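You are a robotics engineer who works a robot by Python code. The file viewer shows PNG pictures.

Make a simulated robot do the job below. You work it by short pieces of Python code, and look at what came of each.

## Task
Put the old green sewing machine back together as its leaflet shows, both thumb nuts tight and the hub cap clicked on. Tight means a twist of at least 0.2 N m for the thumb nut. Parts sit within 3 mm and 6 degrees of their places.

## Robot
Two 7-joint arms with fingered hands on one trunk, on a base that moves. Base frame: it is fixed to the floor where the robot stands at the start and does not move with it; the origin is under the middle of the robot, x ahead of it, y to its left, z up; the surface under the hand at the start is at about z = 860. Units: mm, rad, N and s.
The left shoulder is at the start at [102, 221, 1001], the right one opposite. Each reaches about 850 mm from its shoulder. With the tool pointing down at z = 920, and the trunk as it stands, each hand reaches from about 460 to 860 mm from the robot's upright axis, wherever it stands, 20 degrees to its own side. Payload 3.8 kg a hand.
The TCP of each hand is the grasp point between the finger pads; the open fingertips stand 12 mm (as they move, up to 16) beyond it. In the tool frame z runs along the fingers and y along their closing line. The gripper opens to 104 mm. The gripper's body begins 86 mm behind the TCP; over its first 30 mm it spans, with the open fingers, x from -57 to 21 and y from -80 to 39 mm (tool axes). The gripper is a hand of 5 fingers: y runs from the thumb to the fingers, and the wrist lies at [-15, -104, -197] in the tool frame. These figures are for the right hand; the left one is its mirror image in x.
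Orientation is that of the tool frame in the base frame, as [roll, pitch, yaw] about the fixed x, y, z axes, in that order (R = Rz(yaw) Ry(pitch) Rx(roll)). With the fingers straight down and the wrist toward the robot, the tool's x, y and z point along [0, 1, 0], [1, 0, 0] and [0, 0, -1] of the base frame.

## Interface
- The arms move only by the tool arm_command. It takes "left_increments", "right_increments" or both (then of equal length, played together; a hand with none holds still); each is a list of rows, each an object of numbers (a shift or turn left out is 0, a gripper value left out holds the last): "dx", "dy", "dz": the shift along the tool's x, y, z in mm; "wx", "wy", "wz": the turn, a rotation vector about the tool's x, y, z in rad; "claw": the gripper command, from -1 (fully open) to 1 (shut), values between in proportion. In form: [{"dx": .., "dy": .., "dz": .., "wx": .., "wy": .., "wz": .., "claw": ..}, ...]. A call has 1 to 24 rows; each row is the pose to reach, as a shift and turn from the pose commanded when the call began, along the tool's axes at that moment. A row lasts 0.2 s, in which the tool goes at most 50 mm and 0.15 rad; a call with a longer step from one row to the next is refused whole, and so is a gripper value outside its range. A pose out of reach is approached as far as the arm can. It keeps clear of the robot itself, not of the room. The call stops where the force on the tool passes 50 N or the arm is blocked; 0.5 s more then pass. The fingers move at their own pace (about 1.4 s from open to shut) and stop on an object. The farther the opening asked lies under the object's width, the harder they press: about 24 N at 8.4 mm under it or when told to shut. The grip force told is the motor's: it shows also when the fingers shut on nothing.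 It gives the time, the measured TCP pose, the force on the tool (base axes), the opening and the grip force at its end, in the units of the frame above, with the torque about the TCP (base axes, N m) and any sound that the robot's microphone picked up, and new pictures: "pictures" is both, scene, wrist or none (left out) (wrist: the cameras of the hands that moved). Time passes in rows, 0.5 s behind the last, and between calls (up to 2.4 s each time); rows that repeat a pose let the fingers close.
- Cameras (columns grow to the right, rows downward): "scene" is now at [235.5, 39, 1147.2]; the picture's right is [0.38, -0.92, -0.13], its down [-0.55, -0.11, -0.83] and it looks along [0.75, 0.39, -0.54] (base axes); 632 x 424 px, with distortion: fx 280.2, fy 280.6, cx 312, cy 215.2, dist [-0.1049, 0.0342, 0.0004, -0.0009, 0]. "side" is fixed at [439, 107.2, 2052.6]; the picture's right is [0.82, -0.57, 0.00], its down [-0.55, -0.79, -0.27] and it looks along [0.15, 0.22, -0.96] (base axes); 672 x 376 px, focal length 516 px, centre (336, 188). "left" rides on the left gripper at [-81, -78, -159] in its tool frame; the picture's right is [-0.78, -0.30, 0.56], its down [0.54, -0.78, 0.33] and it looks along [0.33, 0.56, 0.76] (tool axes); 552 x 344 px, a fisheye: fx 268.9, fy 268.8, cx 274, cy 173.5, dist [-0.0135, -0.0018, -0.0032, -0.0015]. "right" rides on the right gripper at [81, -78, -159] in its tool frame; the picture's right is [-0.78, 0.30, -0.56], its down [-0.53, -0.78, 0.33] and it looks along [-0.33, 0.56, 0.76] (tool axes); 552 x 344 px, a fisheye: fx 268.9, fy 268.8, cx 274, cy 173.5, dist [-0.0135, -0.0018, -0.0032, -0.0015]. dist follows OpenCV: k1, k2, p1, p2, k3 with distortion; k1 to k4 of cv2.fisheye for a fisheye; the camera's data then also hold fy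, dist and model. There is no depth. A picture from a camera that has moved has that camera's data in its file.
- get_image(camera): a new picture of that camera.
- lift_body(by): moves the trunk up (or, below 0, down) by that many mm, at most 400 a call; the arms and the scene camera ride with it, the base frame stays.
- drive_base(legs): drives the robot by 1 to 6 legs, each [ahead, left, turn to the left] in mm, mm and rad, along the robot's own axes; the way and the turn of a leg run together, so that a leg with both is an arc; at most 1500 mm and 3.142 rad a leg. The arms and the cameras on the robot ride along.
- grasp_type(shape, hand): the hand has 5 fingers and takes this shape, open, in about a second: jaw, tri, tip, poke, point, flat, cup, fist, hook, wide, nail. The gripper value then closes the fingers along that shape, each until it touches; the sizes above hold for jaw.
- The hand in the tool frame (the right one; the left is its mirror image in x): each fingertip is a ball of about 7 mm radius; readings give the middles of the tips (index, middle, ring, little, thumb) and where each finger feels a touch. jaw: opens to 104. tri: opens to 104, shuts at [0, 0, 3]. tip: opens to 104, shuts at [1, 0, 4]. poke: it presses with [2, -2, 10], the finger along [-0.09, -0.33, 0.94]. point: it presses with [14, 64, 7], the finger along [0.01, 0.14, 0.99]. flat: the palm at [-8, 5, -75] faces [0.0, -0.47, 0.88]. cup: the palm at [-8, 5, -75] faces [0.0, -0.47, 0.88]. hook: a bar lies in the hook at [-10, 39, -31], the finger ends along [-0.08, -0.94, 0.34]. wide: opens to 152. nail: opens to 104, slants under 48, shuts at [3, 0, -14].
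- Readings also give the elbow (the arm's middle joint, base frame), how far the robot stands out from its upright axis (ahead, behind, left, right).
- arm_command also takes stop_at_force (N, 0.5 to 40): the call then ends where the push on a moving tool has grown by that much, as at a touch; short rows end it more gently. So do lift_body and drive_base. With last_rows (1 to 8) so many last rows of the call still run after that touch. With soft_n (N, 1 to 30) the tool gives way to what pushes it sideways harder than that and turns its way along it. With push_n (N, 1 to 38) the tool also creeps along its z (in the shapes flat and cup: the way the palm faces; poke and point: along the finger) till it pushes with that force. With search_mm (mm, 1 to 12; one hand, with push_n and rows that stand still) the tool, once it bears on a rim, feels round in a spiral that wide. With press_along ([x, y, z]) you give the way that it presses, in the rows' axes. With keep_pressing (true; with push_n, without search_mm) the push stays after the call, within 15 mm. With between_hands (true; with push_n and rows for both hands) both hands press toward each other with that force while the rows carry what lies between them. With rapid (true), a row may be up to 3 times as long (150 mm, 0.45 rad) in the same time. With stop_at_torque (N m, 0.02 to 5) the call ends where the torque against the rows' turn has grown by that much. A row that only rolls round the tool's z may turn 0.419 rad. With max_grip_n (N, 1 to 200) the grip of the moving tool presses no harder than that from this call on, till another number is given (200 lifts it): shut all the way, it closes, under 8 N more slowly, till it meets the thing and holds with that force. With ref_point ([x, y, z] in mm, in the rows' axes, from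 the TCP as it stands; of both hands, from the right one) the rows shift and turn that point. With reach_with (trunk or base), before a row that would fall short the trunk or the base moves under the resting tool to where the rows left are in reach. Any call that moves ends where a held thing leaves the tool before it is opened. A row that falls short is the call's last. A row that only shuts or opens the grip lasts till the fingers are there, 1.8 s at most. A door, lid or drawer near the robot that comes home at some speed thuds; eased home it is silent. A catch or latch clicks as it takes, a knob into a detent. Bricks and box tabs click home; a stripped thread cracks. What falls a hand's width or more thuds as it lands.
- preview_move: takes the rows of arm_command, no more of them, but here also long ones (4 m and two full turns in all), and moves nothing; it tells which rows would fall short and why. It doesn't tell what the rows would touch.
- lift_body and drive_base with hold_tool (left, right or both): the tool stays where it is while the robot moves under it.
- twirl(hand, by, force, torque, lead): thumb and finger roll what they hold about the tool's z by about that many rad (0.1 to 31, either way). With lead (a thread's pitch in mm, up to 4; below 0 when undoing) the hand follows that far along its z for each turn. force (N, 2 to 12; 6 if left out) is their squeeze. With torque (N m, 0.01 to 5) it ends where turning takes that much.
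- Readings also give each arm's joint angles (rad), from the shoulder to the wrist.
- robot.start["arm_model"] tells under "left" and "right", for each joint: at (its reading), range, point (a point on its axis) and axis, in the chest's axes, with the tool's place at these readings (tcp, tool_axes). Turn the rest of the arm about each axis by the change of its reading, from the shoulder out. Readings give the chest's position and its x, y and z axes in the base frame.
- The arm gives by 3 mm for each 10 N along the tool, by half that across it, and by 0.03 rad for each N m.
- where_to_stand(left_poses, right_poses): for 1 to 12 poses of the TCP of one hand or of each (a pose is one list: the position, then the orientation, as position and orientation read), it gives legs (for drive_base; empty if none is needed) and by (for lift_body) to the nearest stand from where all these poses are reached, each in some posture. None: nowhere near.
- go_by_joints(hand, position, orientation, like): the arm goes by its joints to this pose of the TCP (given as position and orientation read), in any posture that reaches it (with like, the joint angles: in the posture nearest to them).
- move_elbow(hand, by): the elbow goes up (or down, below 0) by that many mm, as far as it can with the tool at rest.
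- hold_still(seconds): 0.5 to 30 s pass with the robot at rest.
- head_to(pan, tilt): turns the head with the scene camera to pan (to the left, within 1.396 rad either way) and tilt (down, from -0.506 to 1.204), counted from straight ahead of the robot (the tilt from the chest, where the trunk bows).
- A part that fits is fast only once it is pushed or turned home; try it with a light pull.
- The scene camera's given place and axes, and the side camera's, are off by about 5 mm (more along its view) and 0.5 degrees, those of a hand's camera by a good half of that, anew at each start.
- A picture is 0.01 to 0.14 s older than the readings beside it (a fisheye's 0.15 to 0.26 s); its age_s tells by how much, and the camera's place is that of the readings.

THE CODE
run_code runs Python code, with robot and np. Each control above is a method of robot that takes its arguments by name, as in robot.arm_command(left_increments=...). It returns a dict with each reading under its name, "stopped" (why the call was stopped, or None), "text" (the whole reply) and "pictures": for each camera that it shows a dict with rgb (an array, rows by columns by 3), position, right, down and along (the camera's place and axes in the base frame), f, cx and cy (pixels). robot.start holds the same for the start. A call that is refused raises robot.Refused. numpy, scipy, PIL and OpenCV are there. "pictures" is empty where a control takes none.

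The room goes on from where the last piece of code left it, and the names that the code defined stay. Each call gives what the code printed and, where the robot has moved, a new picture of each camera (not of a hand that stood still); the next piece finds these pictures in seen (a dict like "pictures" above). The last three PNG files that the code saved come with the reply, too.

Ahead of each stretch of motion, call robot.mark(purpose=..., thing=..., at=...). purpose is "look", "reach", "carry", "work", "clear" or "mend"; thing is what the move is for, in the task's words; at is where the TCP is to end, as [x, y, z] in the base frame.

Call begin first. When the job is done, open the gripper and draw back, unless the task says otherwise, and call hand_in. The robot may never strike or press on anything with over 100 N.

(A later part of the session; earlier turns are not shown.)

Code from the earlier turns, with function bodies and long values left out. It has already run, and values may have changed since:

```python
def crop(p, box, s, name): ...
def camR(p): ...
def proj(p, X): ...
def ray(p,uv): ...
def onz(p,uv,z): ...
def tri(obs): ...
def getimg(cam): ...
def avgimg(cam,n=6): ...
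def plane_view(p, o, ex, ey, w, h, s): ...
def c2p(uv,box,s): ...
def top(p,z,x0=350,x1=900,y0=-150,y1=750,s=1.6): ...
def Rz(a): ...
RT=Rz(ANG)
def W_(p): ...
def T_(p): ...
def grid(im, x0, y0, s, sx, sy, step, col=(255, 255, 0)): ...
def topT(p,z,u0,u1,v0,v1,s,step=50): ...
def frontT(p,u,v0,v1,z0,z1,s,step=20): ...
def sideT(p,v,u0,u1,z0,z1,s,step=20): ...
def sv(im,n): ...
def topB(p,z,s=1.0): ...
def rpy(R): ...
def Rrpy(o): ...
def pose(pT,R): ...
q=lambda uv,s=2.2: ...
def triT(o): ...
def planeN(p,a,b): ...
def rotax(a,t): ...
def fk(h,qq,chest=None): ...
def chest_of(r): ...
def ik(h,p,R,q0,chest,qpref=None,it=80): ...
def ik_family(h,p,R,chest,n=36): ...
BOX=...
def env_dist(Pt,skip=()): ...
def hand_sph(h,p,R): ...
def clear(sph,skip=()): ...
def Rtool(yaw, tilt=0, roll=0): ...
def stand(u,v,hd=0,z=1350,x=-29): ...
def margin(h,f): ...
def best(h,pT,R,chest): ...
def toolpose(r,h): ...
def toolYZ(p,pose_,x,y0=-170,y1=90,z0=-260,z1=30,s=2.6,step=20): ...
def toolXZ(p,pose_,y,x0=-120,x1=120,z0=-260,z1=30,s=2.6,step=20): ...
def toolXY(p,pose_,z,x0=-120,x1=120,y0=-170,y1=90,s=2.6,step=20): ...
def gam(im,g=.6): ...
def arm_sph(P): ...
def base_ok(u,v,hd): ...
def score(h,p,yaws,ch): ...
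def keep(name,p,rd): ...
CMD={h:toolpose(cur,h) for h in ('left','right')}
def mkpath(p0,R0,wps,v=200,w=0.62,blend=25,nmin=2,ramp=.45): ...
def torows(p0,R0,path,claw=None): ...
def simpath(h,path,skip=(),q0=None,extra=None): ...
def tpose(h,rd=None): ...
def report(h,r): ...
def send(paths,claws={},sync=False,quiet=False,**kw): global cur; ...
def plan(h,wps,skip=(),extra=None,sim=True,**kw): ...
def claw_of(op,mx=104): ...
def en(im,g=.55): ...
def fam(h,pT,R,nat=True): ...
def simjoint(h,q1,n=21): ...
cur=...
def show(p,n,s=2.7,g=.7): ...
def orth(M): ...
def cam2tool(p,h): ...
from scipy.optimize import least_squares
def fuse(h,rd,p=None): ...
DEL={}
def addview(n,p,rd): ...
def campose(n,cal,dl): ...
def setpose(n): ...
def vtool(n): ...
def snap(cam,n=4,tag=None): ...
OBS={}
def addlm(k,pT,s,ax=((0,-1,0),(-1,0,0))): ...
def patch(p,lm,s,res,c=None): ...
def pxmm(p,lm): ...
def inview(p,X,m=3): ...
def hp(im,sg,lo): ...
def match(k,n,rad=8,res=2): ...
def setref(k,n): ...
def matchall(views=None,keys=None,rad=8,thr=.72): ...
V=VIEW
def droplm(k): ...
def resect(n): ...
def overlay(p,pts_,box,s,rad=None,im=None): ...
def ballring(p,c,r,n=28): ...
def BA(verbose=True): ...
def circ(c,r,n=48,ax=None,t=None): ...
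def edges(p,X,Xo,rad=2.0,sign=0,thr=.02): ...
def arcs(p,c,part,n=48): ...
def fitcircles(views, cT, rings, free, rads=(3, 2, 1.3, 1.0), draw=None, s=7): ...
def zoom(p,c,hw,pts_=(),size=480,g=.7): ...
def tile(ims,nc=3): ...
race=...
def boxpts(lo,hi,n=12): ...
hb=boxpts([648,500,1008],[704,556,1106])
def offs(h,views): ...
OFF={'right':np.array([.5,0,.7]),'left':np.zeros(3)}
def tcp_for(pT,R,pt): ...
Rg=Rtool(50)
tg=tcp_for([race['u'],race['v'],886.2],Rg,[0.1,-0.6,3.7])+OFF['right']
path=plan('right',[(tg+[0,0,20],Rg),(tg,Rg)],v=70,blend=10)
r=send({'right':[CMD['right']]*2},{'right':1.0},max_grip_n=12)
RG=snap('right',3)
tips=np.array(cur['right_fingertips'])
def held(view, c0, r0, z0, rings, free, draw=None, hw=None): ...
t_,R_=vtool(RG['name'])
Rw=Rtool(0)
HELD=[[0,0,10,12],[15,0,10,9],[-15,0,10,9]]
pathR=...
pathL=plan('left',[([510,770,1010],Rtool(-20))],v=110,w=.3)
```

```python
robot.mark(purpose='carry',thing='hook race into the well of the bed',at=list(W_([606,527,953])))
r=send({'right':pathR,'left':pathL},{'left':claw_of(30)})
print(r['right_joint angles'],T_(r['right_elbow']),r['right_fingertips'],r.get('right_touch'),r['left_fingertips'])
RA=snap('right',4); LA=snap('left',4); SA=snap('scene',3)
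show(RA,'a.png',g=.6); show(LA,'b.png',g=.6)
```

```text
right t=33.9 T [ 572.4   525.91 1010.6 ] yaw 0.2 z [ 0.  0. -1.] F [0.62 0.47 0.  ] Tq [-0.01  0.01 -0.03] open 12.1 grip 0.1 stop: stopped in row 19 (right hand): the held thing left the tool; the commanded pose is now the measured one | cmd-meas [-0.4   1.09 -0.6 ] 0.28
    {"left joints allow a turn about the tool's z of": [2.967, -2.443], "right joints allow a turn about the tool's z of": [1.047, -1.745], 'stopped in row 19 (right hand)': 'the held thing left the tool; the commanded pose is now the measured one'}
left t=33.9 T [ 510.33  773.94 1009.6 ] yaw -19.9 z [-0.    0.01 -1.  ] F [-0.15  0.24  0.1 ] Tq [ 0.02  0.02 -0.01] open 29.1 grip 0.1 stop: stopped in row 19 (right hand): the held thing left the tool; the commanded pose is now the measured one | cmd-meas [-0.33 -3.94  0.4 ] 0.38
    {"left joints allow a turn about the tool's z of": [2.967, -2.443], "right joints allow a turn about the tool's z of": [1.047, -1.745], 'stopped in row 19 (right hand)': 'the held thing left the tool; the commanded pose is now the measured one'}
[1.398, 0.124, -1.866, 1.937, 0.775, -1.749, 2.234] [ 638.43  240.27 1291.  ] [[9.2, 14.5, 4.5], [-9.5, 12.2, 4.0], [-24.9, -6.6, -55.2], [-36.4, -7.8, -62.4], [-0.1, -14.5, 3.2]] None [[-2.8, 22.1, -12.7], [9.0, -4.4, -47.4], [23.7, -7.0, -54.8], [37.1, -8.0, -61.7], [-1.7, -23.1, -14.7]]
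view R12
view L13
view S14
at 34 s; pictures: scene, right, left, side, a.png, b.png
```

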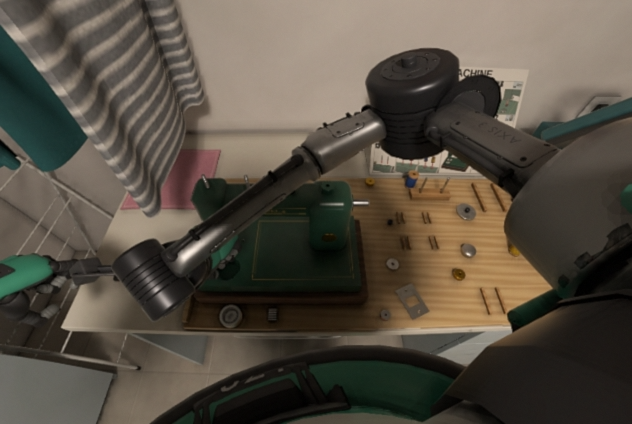

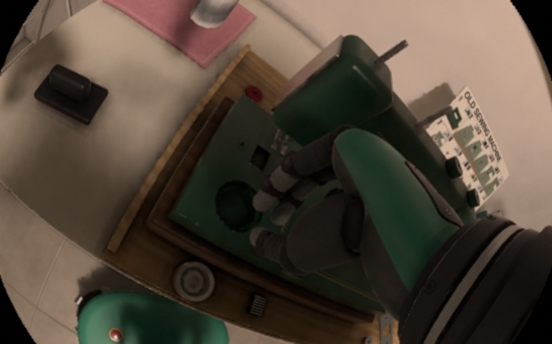

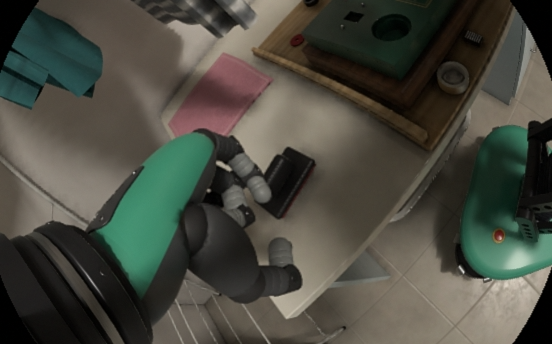

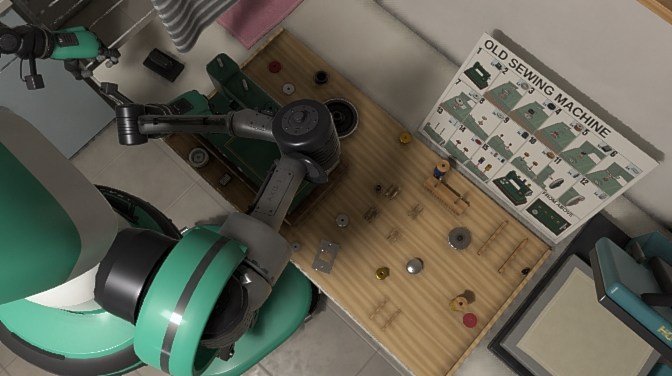

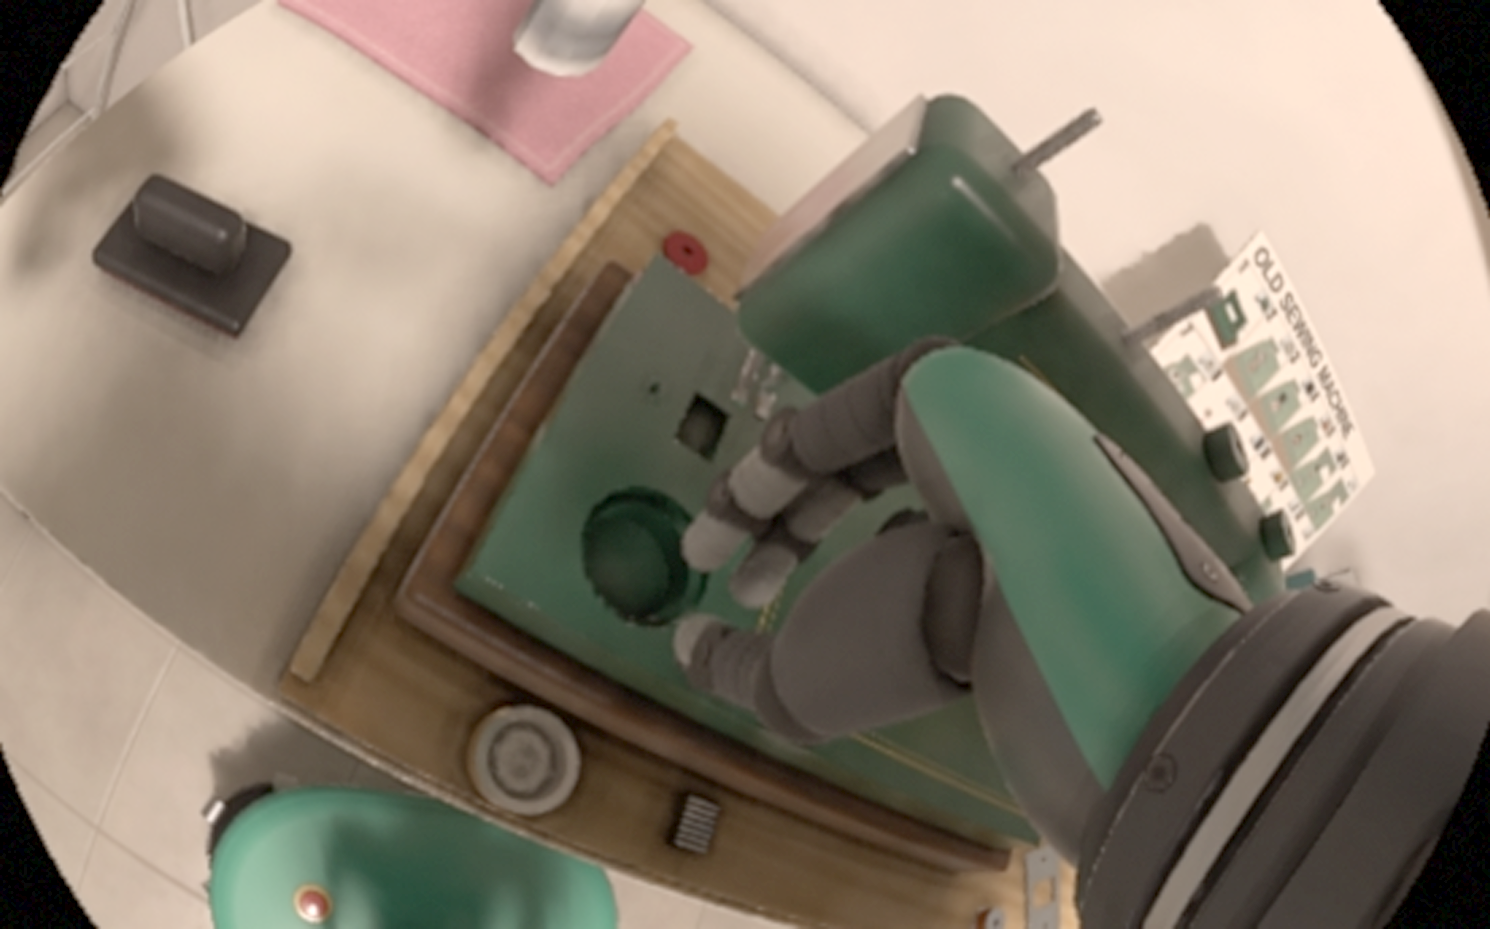

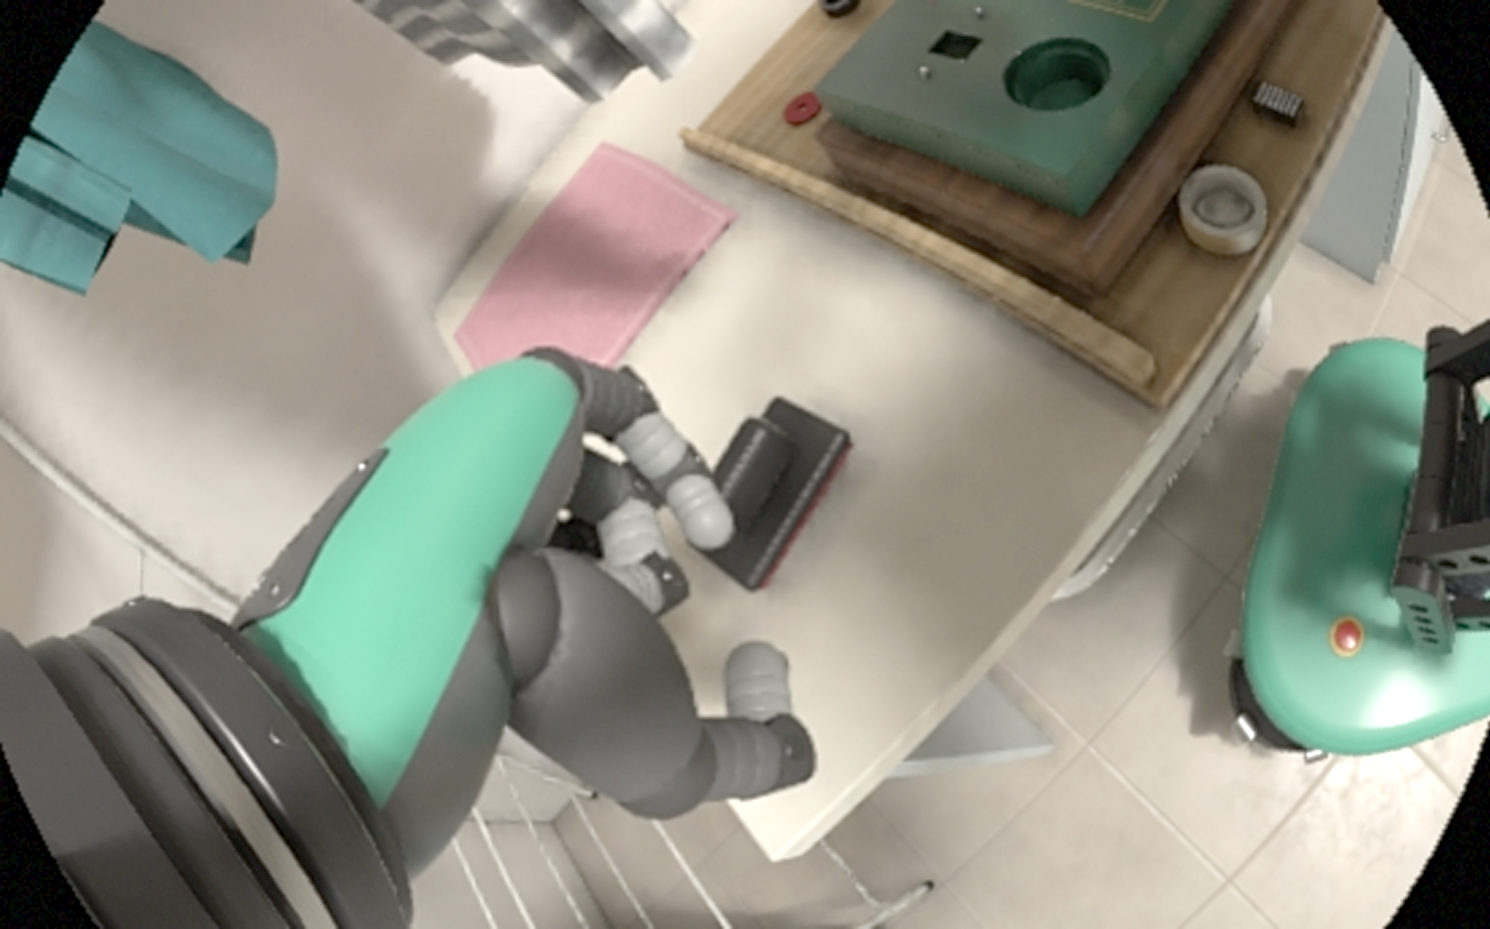

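```python
droplm('casetop')
for k,pT,s,ref in [('slot',[676,528,942],17,'R12'),('pinL',[677,557,943],7,'R12'),('bedFL',[568,576,942],8,'R12'),('trayFL',[506,620,880],13,'R12'),('feedtop',[533,436,879],16,'R12')]:
    addlm(k,pT,s); setref(k,ref)
droplm('trayFL')
for rad in (5,3): matchall(rad=rad,thr=.68); BA(rad==3)
for n in ('R11','R12','L13','S14'): print(n,DEL[n],[a for a,b in OBS if b==n])
x,_=tri([(V['R12'],q((524,759),2.7)),(V['L13'],q((1222,201),2.7))]); x=T_(x); print(x,_)
race2=fitcircles(['R12','L13','S14'],x[:2],{'top':[21.8,887,'far',0],'in':[16.5,'top.z','all',1],'bot':['top.r',872.5,{'L13':'near'},0]},['u','v','top.r','top.z','in.r'],draw='a.png')
well=fitcircles(['R12','L13','R5','R6','R4','S6'],[606,526.8],{'top':[26.3,942.4,{'R12':(40,220),'*':'all'},1],'in':[22,938,{},1],'fl':[22,920,{},1]},['u','v','top.r','top.z'],draw='b.png')
sv(np.hstack([en(topT(V['R12'],942.4,480,740,400,640,3.1,20),.6),en(topT(V['L13'],942.4,480,740,400,640,3.1,20),.6)]),'c.png')
```

```text
R [ 1.27  0.46 -1.61  1.46 -6.54  1.35] +- [0.87 0.66 0.89 1.   1.1  0.91]
L [-0.75 -1.69 -0.27  1.33  1.34 -0.1 ] +- [1.03 0.93 1.06 1.52 1.51 1.14]
S [-0.57 -0.04  9.98 -5.45 -2.99 -2.93] +- [0.8  1.06 0.93 1.2  1.18 0.99]
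D [ 1.01 -2.04 -2.18  1.23 -0.58  0.05] +- [2.1  1.94 1.69 1.96 2.09 1.6 ]
S0:18/0.04 D0:26/0.06 L0:15/0.07 R0:15/0.07 S1:11/0.07 S3:18/0.06 L3:15/0.06 R3:15/0.06 R4:5/0.18 R5:8/0.11 L5:3/0.15 S5:7/0.14 R6:11/0.13 S6:24/0.09 R7:13/0.12 R8:6/0.08 R9:2/0.12 S10:18/0.07 R11:1/0.03 R12:8/0.14 L13:2/0.08 S14:3/0.23
R11 [-0.26 -0.02  0.02  0.01 -0.09  0.04] ['gBR']
R12 [-0.22  0.26 -0.29  0.26 -0.55  0.42] ['slot', 'pinL', 'bedFL', 'feedtop', 'lf0', 'lf1', 'lf5', 'lf6', 'pinkA']
L13 [ 0.08 -0.28  0.27 -0.84 -0.35 -0.12] ['slot', 'feedtop']
S14 [ 0.04  0.13  0.14  0.21 -0.11  0.1 ] ['gFL', 'boss2', 'feedtop']
[524.65 522.78 887.85] [array([0., 0.]), array([-0.,  0.])]
{'u': 525.27, 'v': 520.9, 'top.r': 22.32, 'top.z': 886.37, 'in.r': 16.76} n 222 med 0.21
{'u': 605.73, 'v': 526.68, 'top.r': 26.41, 'top.z': 941.3} n 258 med 0.20
at 34 s; pictures: a.png, b.png, c.png
```

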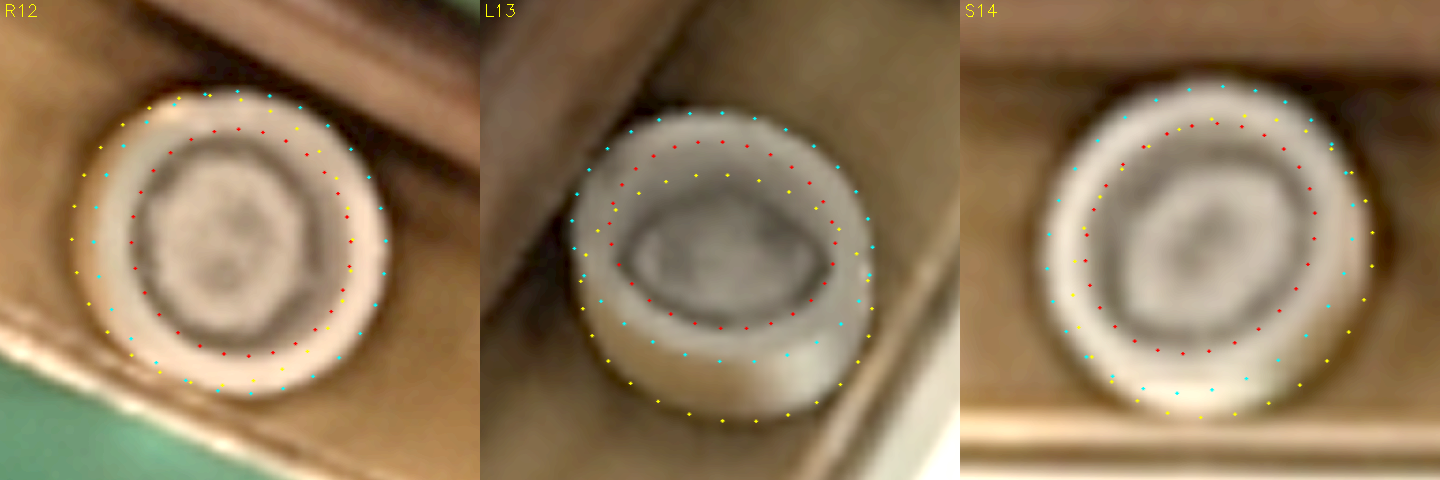

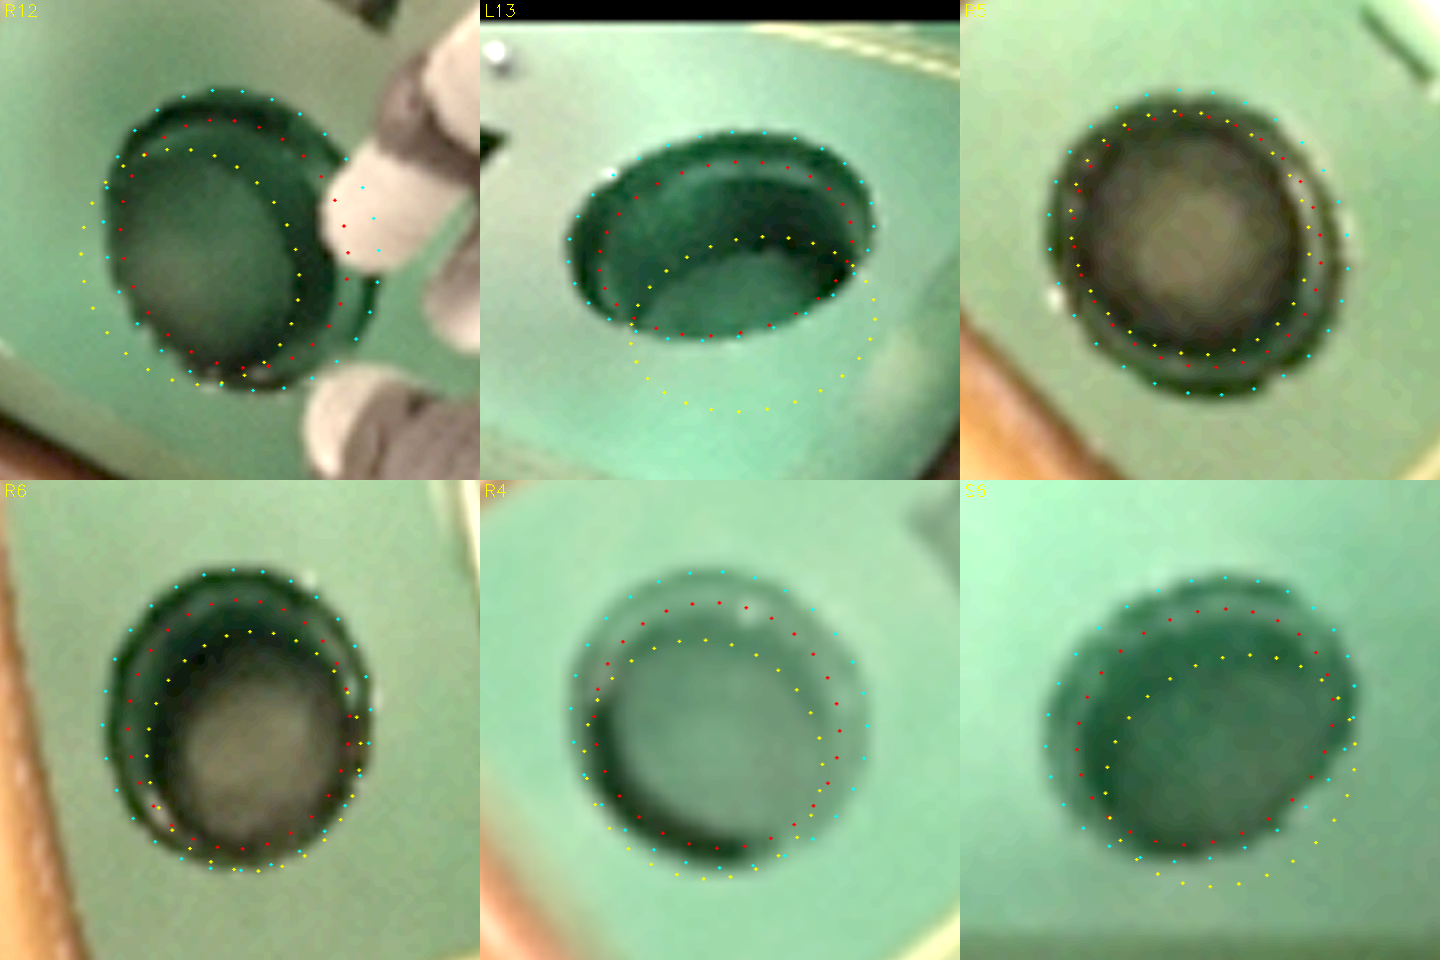

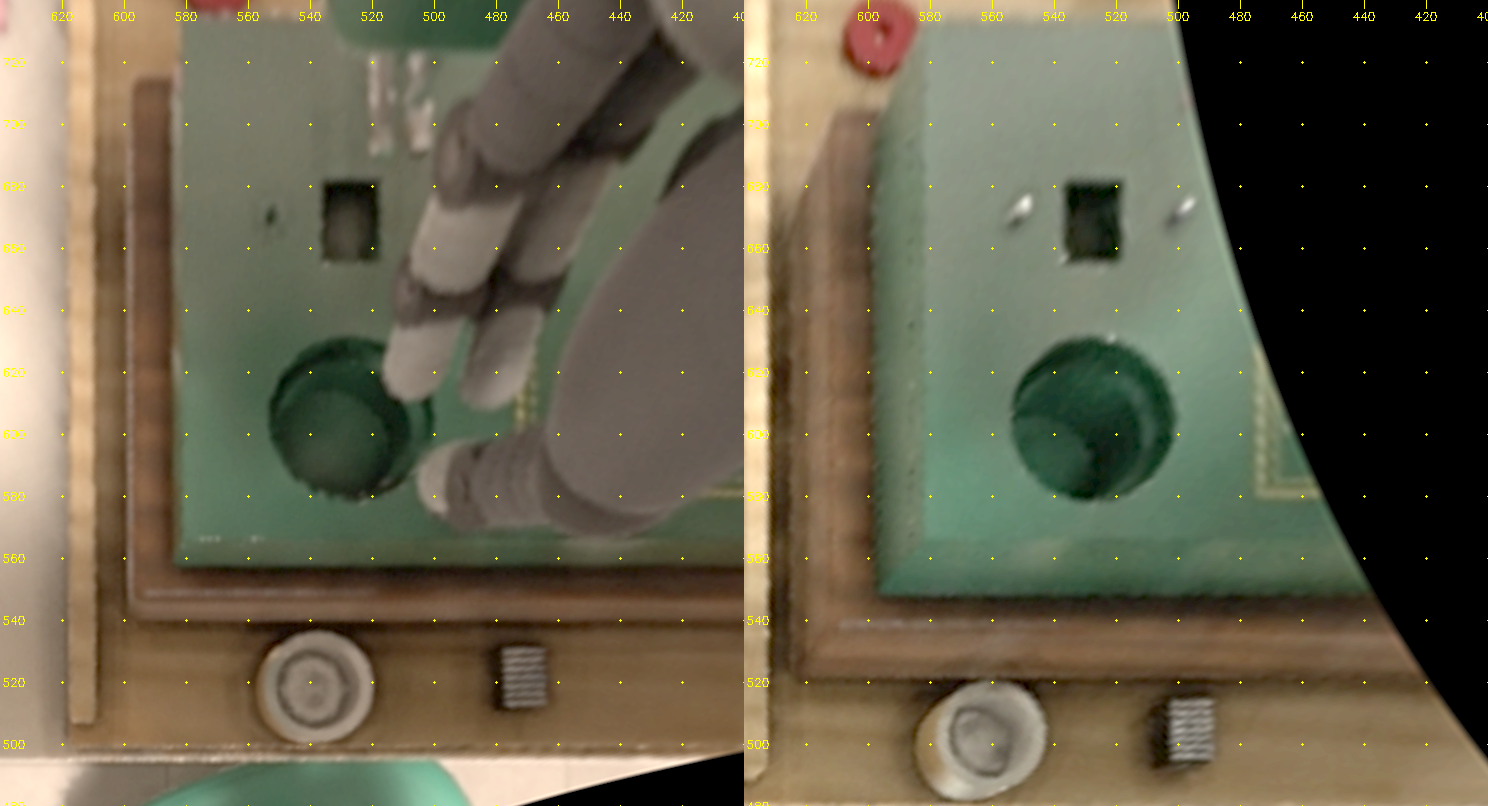

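```python
BOX['bed']=([566,258,870],[740,583,942]); BOX['plinth']=([556,238,870],[752,597,912])
print(CMD['right'][0],T_(CMD['right'][0]),T_(vtool('R12')[0]),T_(CMD['left'][0]),T_(vtool('L13')[0]))
pathR=plan('right',[([575,510,1100],Rtool(5)),([630,440,1180],Rtool(20)),([800,420,1190],Rtool(50)),([880,451,1130],Rtool(60)),([880,451,1000],Rtool(60))],v=230,blend=70)
q_=simpath('right',pathR); simpath('right',mkpath(*pathR[-1],[(W_([880,451,885]),Rtool(60))]),q0=q_)
pathL=plan('left',[([505,600,1000],Rtool(50)),([520,521,985],Rtool(88))],v=200,w=.62,blend=60)
q_=simpath('left',pathL); q_=simpath('left',mkpath(*pathL[-1],[(W_([525,521,886]),Rtool(88))]),q0=q_)
for yw in (20,35,45,60,88): print(yw,clear(hand_sph('left',W_([605.7,526.7,952]),Rtool(yw))),clear(hand_sph('left',W_([605.7,526.7,967]),Rtool(yw))))
```

```text
[ 441.6  639.7 1010.6] [ 572.4   525.91 1010.6 ] [ 572.17  525.93 1010.3 ] [ 510.33  773.94 1009.6 ] [ 510.37  773.21 1010.58]
 sim right rows 17 ik True hand (33.3, 'head', 15, 2) arm (114.7, 'pillar', 9, 16) jmargin 0.20 elbow [ 647.  101. 1284.] q [ 1.32  0.6  -1.63  1.24  1.47 -0.67 -0.06]
 preview: every row is in reach
 sim right rows 17 ik True hand (33.3, 'head', 15, 2) arm (114.7, 'pillar', 9, 16) jmargin 0.20 elbow [ 647.  101. 1284.] q [ 1.32  0.6  -1.63  1.24  1.47 -0.67 -0.06]
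 sim right rows 6 ik True hand (14.4, 'wheel', 24, 5) arm (39.0, 'pillar', 8, 5) jmargin 0.84 elbow [ 631.  144. 1226.] q [ 1.12  0.44 -1.61  0.91  1.57 -0.51 -0.31]
 sim left rows 18 ik False hand (53.5, 'arm', 25, 17) arm (156.9, 'pillar', 11, 17) jmargin 0.01 elbow [ 187.  440. 1085.] q [-0.33 -0.32 -0.65  2.09 -1.17 -1.87  1.33]
 preview: left hand would fall short: row 11, 12, 13, 14, 15, 16, 17, 18 (row 11: the arm would meet the other arm; short by 19.0 mm and 0.14 rad; the last pose is in reach with the trunk moved by -250.0 mm; with reach_with the robot looks for a place from which the rows are in reach)
 sim left rows 18 ik False hand (53.5, 'arm', 25, 17) arm (156.9, 'pillar', 11, 17) jmargin 0.01 elbow [ 187.  440. 1085.] q [-0.33 -0.32 -0.65  2.09 -1.17 -1.87  1.33]
 sim left rows 5 ik True hand (20.6, 'plinth', 15, 4) arm (132.5, 'bed', 11, 4) jmargin 0.09 elbow [ 179.  452. 1081.] q [-0.34 -0.27 -0.55  1.84 -1.05 -1.67  1.55]
20 (2.9, 'head', 14) (2.9, 'head', 14)
35 (4.8, 'head', 10) (4.8, 'head', 10)
45 (6.8, 'head', 10) (6.8, 'head', 10)
60 (5.4, 'boss1', 25) (11.4, 'head', 10)
88 (-0.4, 'stud2', 25) (-0.4, 'stud2', 25)
at 34 s; pictures: scene, side
```

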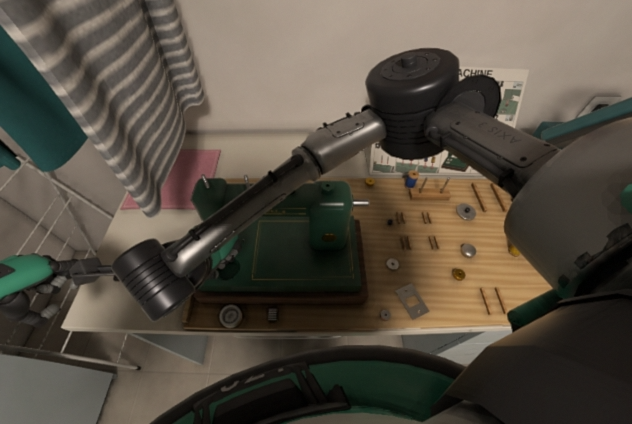

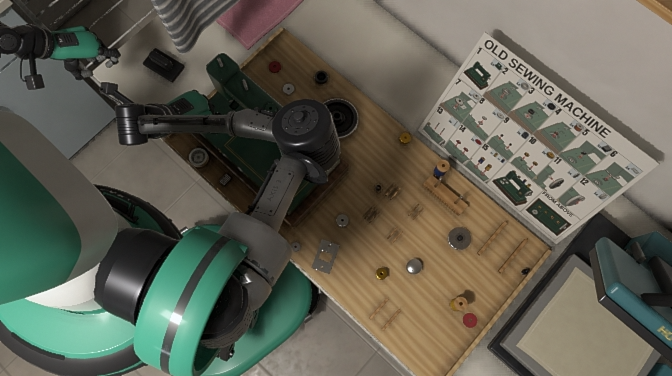

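```python
print(cur['left_joint angles'],T_(cur['left_elbow']))
def fam(h,pT,R,nat=True,n=24,ch=None):
    ch=chest_of(cur) if ch is None else ch
    for f in sorted(ik_family(h,W_(pT),R,ch,n),key=lambda f:f[1]):
        if nat and f[5]>0: continue
        P=fk(h,f,ch)[2]; el=ch[1].T@(P[3]-ch[0]); sg=1 if h=='left' else -1
        if el[1]*sg<150 and el[0]<200: continue
        print('   ',f,'elbow',T_(P[3]).round(),'chest',el.round(),clear(arm_sph(P))[:2])
for nm,p,R_ in [('race',[525,521,886],Rtool(72)),('race up',[525,521,970],Rtool(72)),('well',[606,527,952],Rtool(45)),('feed',[531,436,878],Rtool(90,-45)),('slot',[669,527,948],Rtool(90,-45))]:
    print(nm); fam('left',p,R_)
sv(np.hstack([en(topT(V['R12'],872.3,480,620,400,640,3.1,10),.6),en(topT(V['L13'],872.3,480,620,400,640,3.1,10),.6)]),'c.png')
```

```text
[-0.29, 0.665, 0.319, 2.112, 1.1, -1.346, -0.569] [ 113.37  727.06 1126.7 ]
race
    [-0.28 -0.01 -0.68  1.94 -0.84 -1.67  1.46] elbow [ 164.  524. 1063.] chest [ -19.  200. -287.] (146.8, 'bed')
    [-0.12  0.16 -0.83  1.94 -0.65 -1.81  1.61] elbow [ 189.  581. 1058.] chest [  24.  245. -292.] (144.9, 'bed')
    [ 1.41  0.17 -2.3   1.94  0.92 -1.59  2.94] elbow [ 471.  688. 1283.] chest [324. 249. -65.] (106.1, 'shirt')
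    [ 0.06  0.29 -1.    1.94 -0.43 -1.91  1.79] elbow [ 222.  632. 1065.] chest [  73.  282. -285.] (143.4, 'bed')
    [ 1.23  0.31 -2.12  1.94  0.75 -1.74  2.81] elbow [ 439.  715. 1238.] chest [ 304.  285. -111.] (135.6, 'shirt')
    [ 0.27  0.4  -1.21  1.94 -0.19 -1.98  2.  ] elbow [ 263.  675. 1083.] chest [ 126.  308. -266.] (142.4, 'bed')
    [ 1.01  0.4  -1.91  1.94  0.54 -1.86  2.64] elbow [ 399.  727. 1192.] chest [ 271.  310. -157.] (143.7, 'bed')
    [ 0.52  0.45 -1.44  1.94  0.07 -1.99  2.22] elbow [ 308.  707. 1112.] chest [ 179.  322. -237.] (142.1, 'bed')
    [ 0.77  0.45 -1.68  1.94  0.32 -1.95  2.44] elbow [ 354.  724. 1149.] chest [ 228.  323. -200.] (142.5, 'bed')
race up
    [-0.34 -0.17 -0.67  2.14 -1.01 -1.75  1.2 ] elbow [ 166.  475. 1074.] chest [ -34.  154. -276.] (175.9, 'pillar')
    [-0.18  0.01 -0.76  2.14 -0.83 -1.93  1.33] elbow [ 188.  537. 1059.] chest [   8.  204. -291.] (175.5, 'pillar')
    [ 1.66  0.19 -2.24  2.14  1.13 -1.62  2.96] elbow [ 475.  696. 1357.] chest [331. 254.   9.] (101.6, 'shirt')
    [ 1.46  0.33 -2.08  2.14  0.96 -1.8   2.85] elbow [ 453.  726. 1302.] chest [321. 290. -47.] (123.1, 'shirt')
    [ 1.22  0.42 -1.89  2.14  0.77 -1.97  2.7 ] elbow [ 422.  742. 1245.] chest [ 297.  316. -104.] (144.9, 'shirt')
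well
    [ 1.96 -0.09 -2.56  2.02  1.04 -1.05  2.73] elbow [ 488.  621. 1437.] chest [316. 180.  89.] (90.7, 'shirt')
    [-0.09 -0.01 -0.63  2.02 -0.61 -1.58  0.93] elbow [ 216.  543. 1057.] chest [  36.  201. -292.] (129.9, 'head')
    [ 1.83  0.1  -2.44  2.02  0.93 -1.22  2.6 ] elbow [ 481.  673. 1401.] chest [328. 231.  52.] (90.8, 'shirt')
    [ 0.05  0.17 -0.76  2.02 -0.45 -1.68  1.11] elbow [ 237.  604. 1060.] chest [  77.  250. -289.] (127.0, 'head')
    [ 1.66  0.27 -2.28  2.02  0.81 -1.38  2.46] elbow [ 465.  715. 1355.] chest [328. 276.   7.] (100.7, 'shirt')
    [ 0.23  0.32 -0.93  2.02 -0.26 -1.75  1.31] elbow [ 266.  658. 1077.] chest [ 123.  291. -272.] (123.9, 'head')
    [ 1.46  0.4  -2.1   2.02  0.68 -1.52  2.3 ] elbow [ 441.  744. 1303.] chest [315. 311. -45.] (112.6, 'shirt')
    [ 0.45  0.44 -1.13  2.02 -0.06 -1.79  1.52] elbow [ 300.  704. 1107.] chest [ 170.  322. -242.] (121.0, 'head')
    [ 1.22  0.49 -1.87  2.02  0.52 -1.64  2.13] elbow [ 410.  757. 1249.] chest [ 291.  335. -100.] (114.7, 'head')
    [ 0.69  0.52 -1.37  2.02  0.14 -1.78  1.73] elbow [ 337.  736. 1147.] chest [ 216.  340. -202.] (118.3, 'head')
    [ 0.96  0.54 -1.62  2.02  0.34 -1.73  1.94] elbow [ 374.  755. 1196.] chest [ 257.  345. -153.] (116.2, 'head')
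feed
    [ 1.13 -0.2  -2.45  1.73  0.62 -1.9  -2.39] elbow [ 470.  576. 1209.] chest [ 286.  144. -140.] (118.8, 'shirt')
    [-0.55 -0.06 -0.81  1.73 -1.43 -1.22  2.58] elbow [ 100.  481. 1092.] chest [ -94.  182. -258.] (163.7, 'table')
    [ 0.99 -0.05 -2.32  1.73  0.37 -1.99 -2.56] elbow [ 442.  610. 1172.] chest [ 271.  185. -176.] (136.9, 'shirt')
    [-0.38  0.07 -0.97  1.73 -1.26 -1.4   2.62] elbow [ 125.  528. 1072.] chest [ -55.  217. -278.] (160.6, 'table')
    [-0.2   0.17 -1.15  1.73 -1.09 -1.58  2.7 ] elbow [ 161.  570. 1061.] chest [  -6.  245. -289.] (157.5, 'table')
    [ 0.    0.24 -1.35  1.73 -0.89 -1.74  2.8 ] elbow [ 205.  605. 1059.] chest [  47.  262. -290.] (154.4, 'table')
    [ 0.22  0.26 -1.56  1.73 -0.68 -1.87  2.94] elbow [ 255.  630. 1067.] chest [ 103.  268. -282.] (151.7, 'table')
slot
    [ 1.68 -0.19 -2.56  1.8   0.87 -1.44 -2.45] elbow [ 505.  597. 1356.] chest [324. 151.   8.] (79.3, 'shirt')
    [-0.17 -0.09 -0.66  1.8  -1.05 -1.26  2.19] elbow [ 203.  514. 1061.] chest [  14.  177. -289.] (118.7, 'bed')
    [ 1.55 -0.01 -2.42  1.8   0.71 -1.58 -2.59] elbow [ 495.  642. 1321.] chest [331. 197. -27.] (82.3, 'shirt')
    [-0.03  0.07 -0.8   1.8  -0.9  -1.42  2.31] elbow [ 224.  568. 1057.] chest [  52.  221. -293.] (117.4, 'bed')
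    [ 1.4   0.14 -2.26  1.8   0.52 -1.69 -2.75] elbow [ 475.  678. 1280.] chest [324. 238. -68.] (98.2, 'shirt')
    [ 0.14  0.21 -0.98  1.8  -0.73 -1.56  2.44] elbow [ 254.  617. 1064.] chest [  97.  257. -285.] (116.6, 'bed')
    [ 1.22  0.26 -2.08  1.8   0.31 -1.77 -2.93] elbow [ 446.  702. 1236.] chest [ 306.  270. -113.] (107.3, 'arm')
    [ 0.34  0.31 -1.18  1.8  -0.55 -1.68  2.59] elbow [ 290.  659. 1083.] chest [ 145.  284. -266.] (116.7, 'bed')
    [ 0.56  0.37 -1.4   1.8  -0.35 -1.76  2.77] elbow [ 330.  690. 1112.] chest [ 193.  299. -237.] (117.5, 'bed')
    [ 0.79  0.38 -1.64  1.8  -0.13 -1.81  2.96] elbow [ 371.  708. 1148.] chest [ 238.  302. -200.] (114.6, 'arm')
at 34 s; pictures: c.png
```

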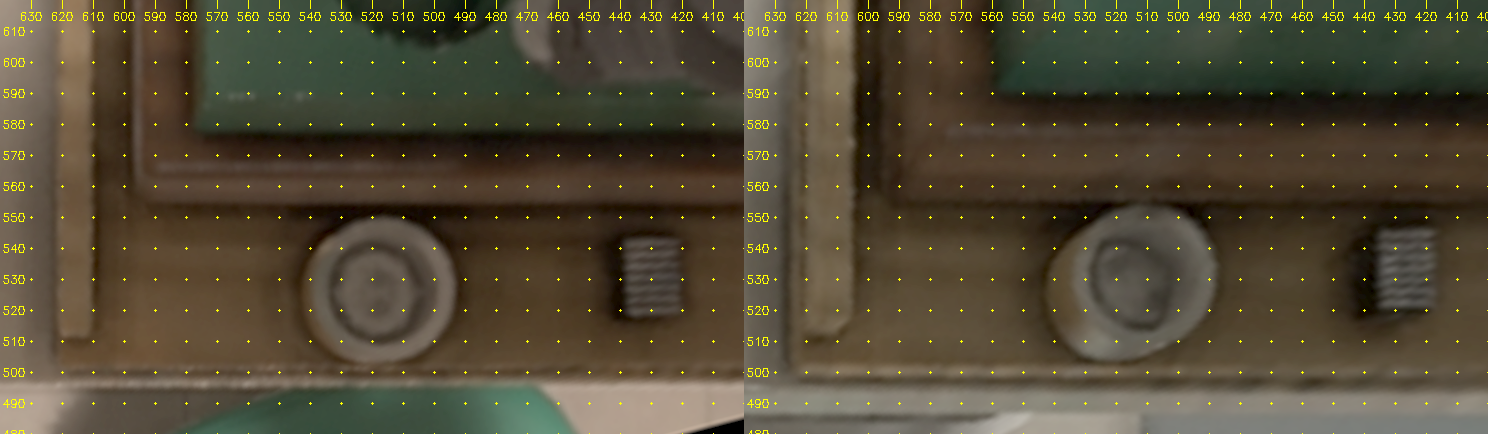

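```python
BOX['plinth']=([554,238,870],[752,597,912])
robot.mark(purpose='reach',thing='bobbin case (and room for the left hand)',at=list(W_([880,451,1000])))
r=send({'right':pathR},{'right':claw_of(46)})
print(r['right_joint angles'],T_(r['right_elbow']))
robot.mark(purpose='mend',thing='hook race that slipped out',at=list(W_([525,521,886])))
r=robot.grasp_type(shape='tri',hand='left'); cur=r
RC1=snap('right',4)
for wps in ([([515,620,985],Rtool(35)),([525,521,950],Rtool(72))],):
    pathL=plan('left',wps,v=200,w=.62,blend=60)
    pathL2=plan('left',wps+[([525,521,886],Rtool(72)),([525,521,965],Rtool(72)),([606,527,965],Rtool(45)),([606,527,952],Rtool(45))],v=200,w=.62,blend=5)
```

```text
right t=38.1 T [ 882.17  449.04 1000.9 ] yaw 59.7 z [-0. -0. -1.] F [0.26 0.25 0.6 ] Tq [-0.04 -0.01 -0.01] open 45.0 grip 0.1 stop: None | cmd-meas [-2.17  1.96 -0.9 ] 0.43
    {"right joints allow a turn about the tool's z of": [2.094, -0.873]}
[1.318, 0.607, -1.609, 1.237, 1.464, -0.686, -0.059] [ 646.58  100.59 1283.2 ]
view R15
 sim left rows 16 ik True hand (43.5, 'bed', 15, 15) arm (172.1, 'pillar', 11, 15) jmargin 0.04 elbow [ 157.  453. 1082.] q [-0.41 -0.24 -0.62  2.11 -1.06 -1.64  1.19]
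 preview: every row is in reach
 sim left rows 23 ik True hand (6.5, 'head', 10, 22) arm (132.2, 'head', 11, 22) jmargin 0.04 elbow [ 204.  488. 1064.] q [-0.21 -0.18 -0.53  2.03 -0.75 -1.46  0.78]
 preview: every row is in reach
at 39 s; pictures: scene, right, left, side
```

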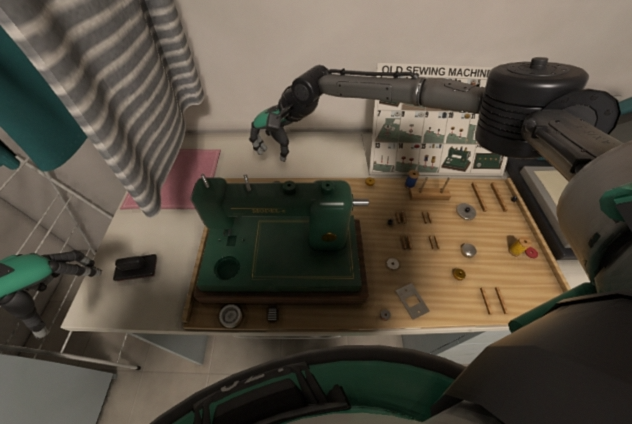

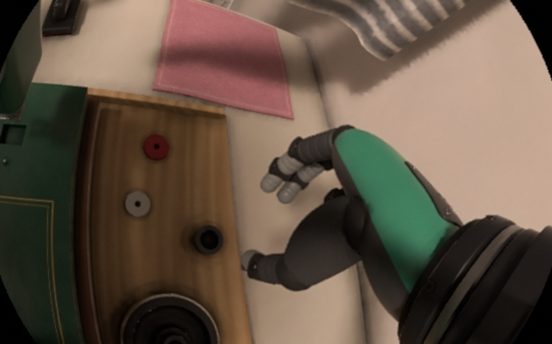

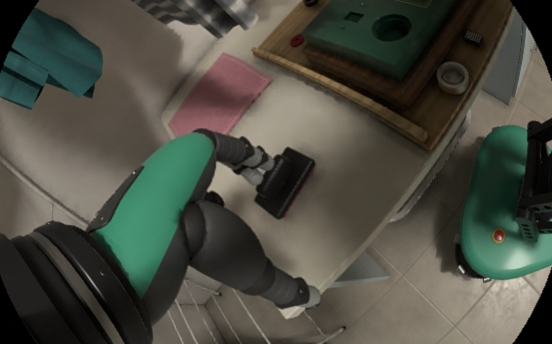

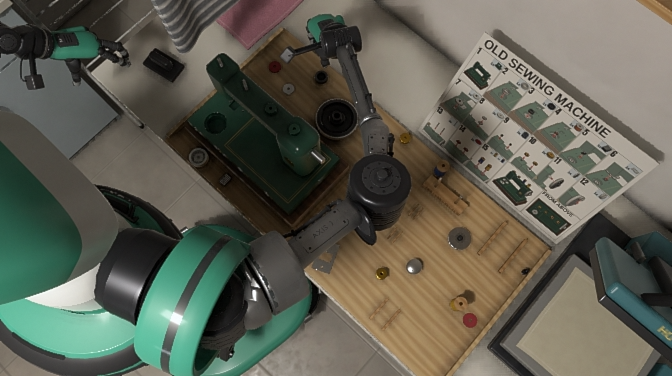

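```python
CMD['left']=(W_([510.3,772.8,1010.3]),Rtool(-20))
r=send({'left':plan('left',[([515,630,985],Rtool(28))],v=200,w=.65)},{'left':claw_of(56)})
LB=snap('left',4)
r=send({'left':plan('left',[([523,540,965],Rtool(66)),([525,521,935],Rtool(72))],v=200,w=.65,blend=30)})
print(r['left_joint angles'],T_(r['left_elbow']),r['left_fingertips'])
LC=snap('left',4)
show(LB,'a.png',g=.6); show(LC,'b.png',g=.6)
```

```text
sim left rows 9 ik True hand (78.4, 'shirt', 14, 5) arm (213.7, 'shirt', 11, 0) jmargin 0.04 elbow [ 104.  582. 1076.] q [-0.44  0.21 -0.21  2.47 -0.17 -1.4   0.42]
 preview: every row is in reach
left t=41.5 T [515.31 631.18 984.5 ] yaw 28.6 z [-0.  0. -1.] F [ 0.16 -0.65  0.4 ] Tq [-0.02  0.04  0.02] open 56.6 grip 0.2 stop: None | cmd-meas [-0.31 -1.18  0.5 ] 0.61
    {"left joints allow a turn about the tool's z of": [4.538, -0.524]}
view L16
 sim left rows 9 ik True hand (31.7, 'bed', 15, 8) arm (170.3, 'pillar', 11, 8) jmargin 0.05 elbow [ 155.  459. 1080.] q [-0.41 -0.21 -0.61  2.07 -1.04 -1.62  1.23]
 preview: every row is in reach
left t=43.8 T [524.91 522.25 934.7 ] yaw 72.1 z [-0.    0.01 -1.  ] F [-0.39 -0.83 -0.6 ] Tq [-0.   -0.01  0.  ] open 56.6 grip 0.2 stop: None | cmd-meas [ 0.09 -1.25  0.3 ] 0.45
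    {"left joints allow a turn about the tool's z of": [5.585, 0.0]}
[-0.213, 0.026, -0.747, 2.063, -0.815, -1.841, 1.4] [ 176.74  539.34 1058.5 ] [[-9.2, 34.7, 4.7], [9.2, 34.5, 4.5], [23.7, -7.0, -54.8], [35.7, -8.4, -62.6], [-0.3, -36.1, 2.6]]
view L17
at 44 s; pictures: scene, left, side, a.png, b.png
```

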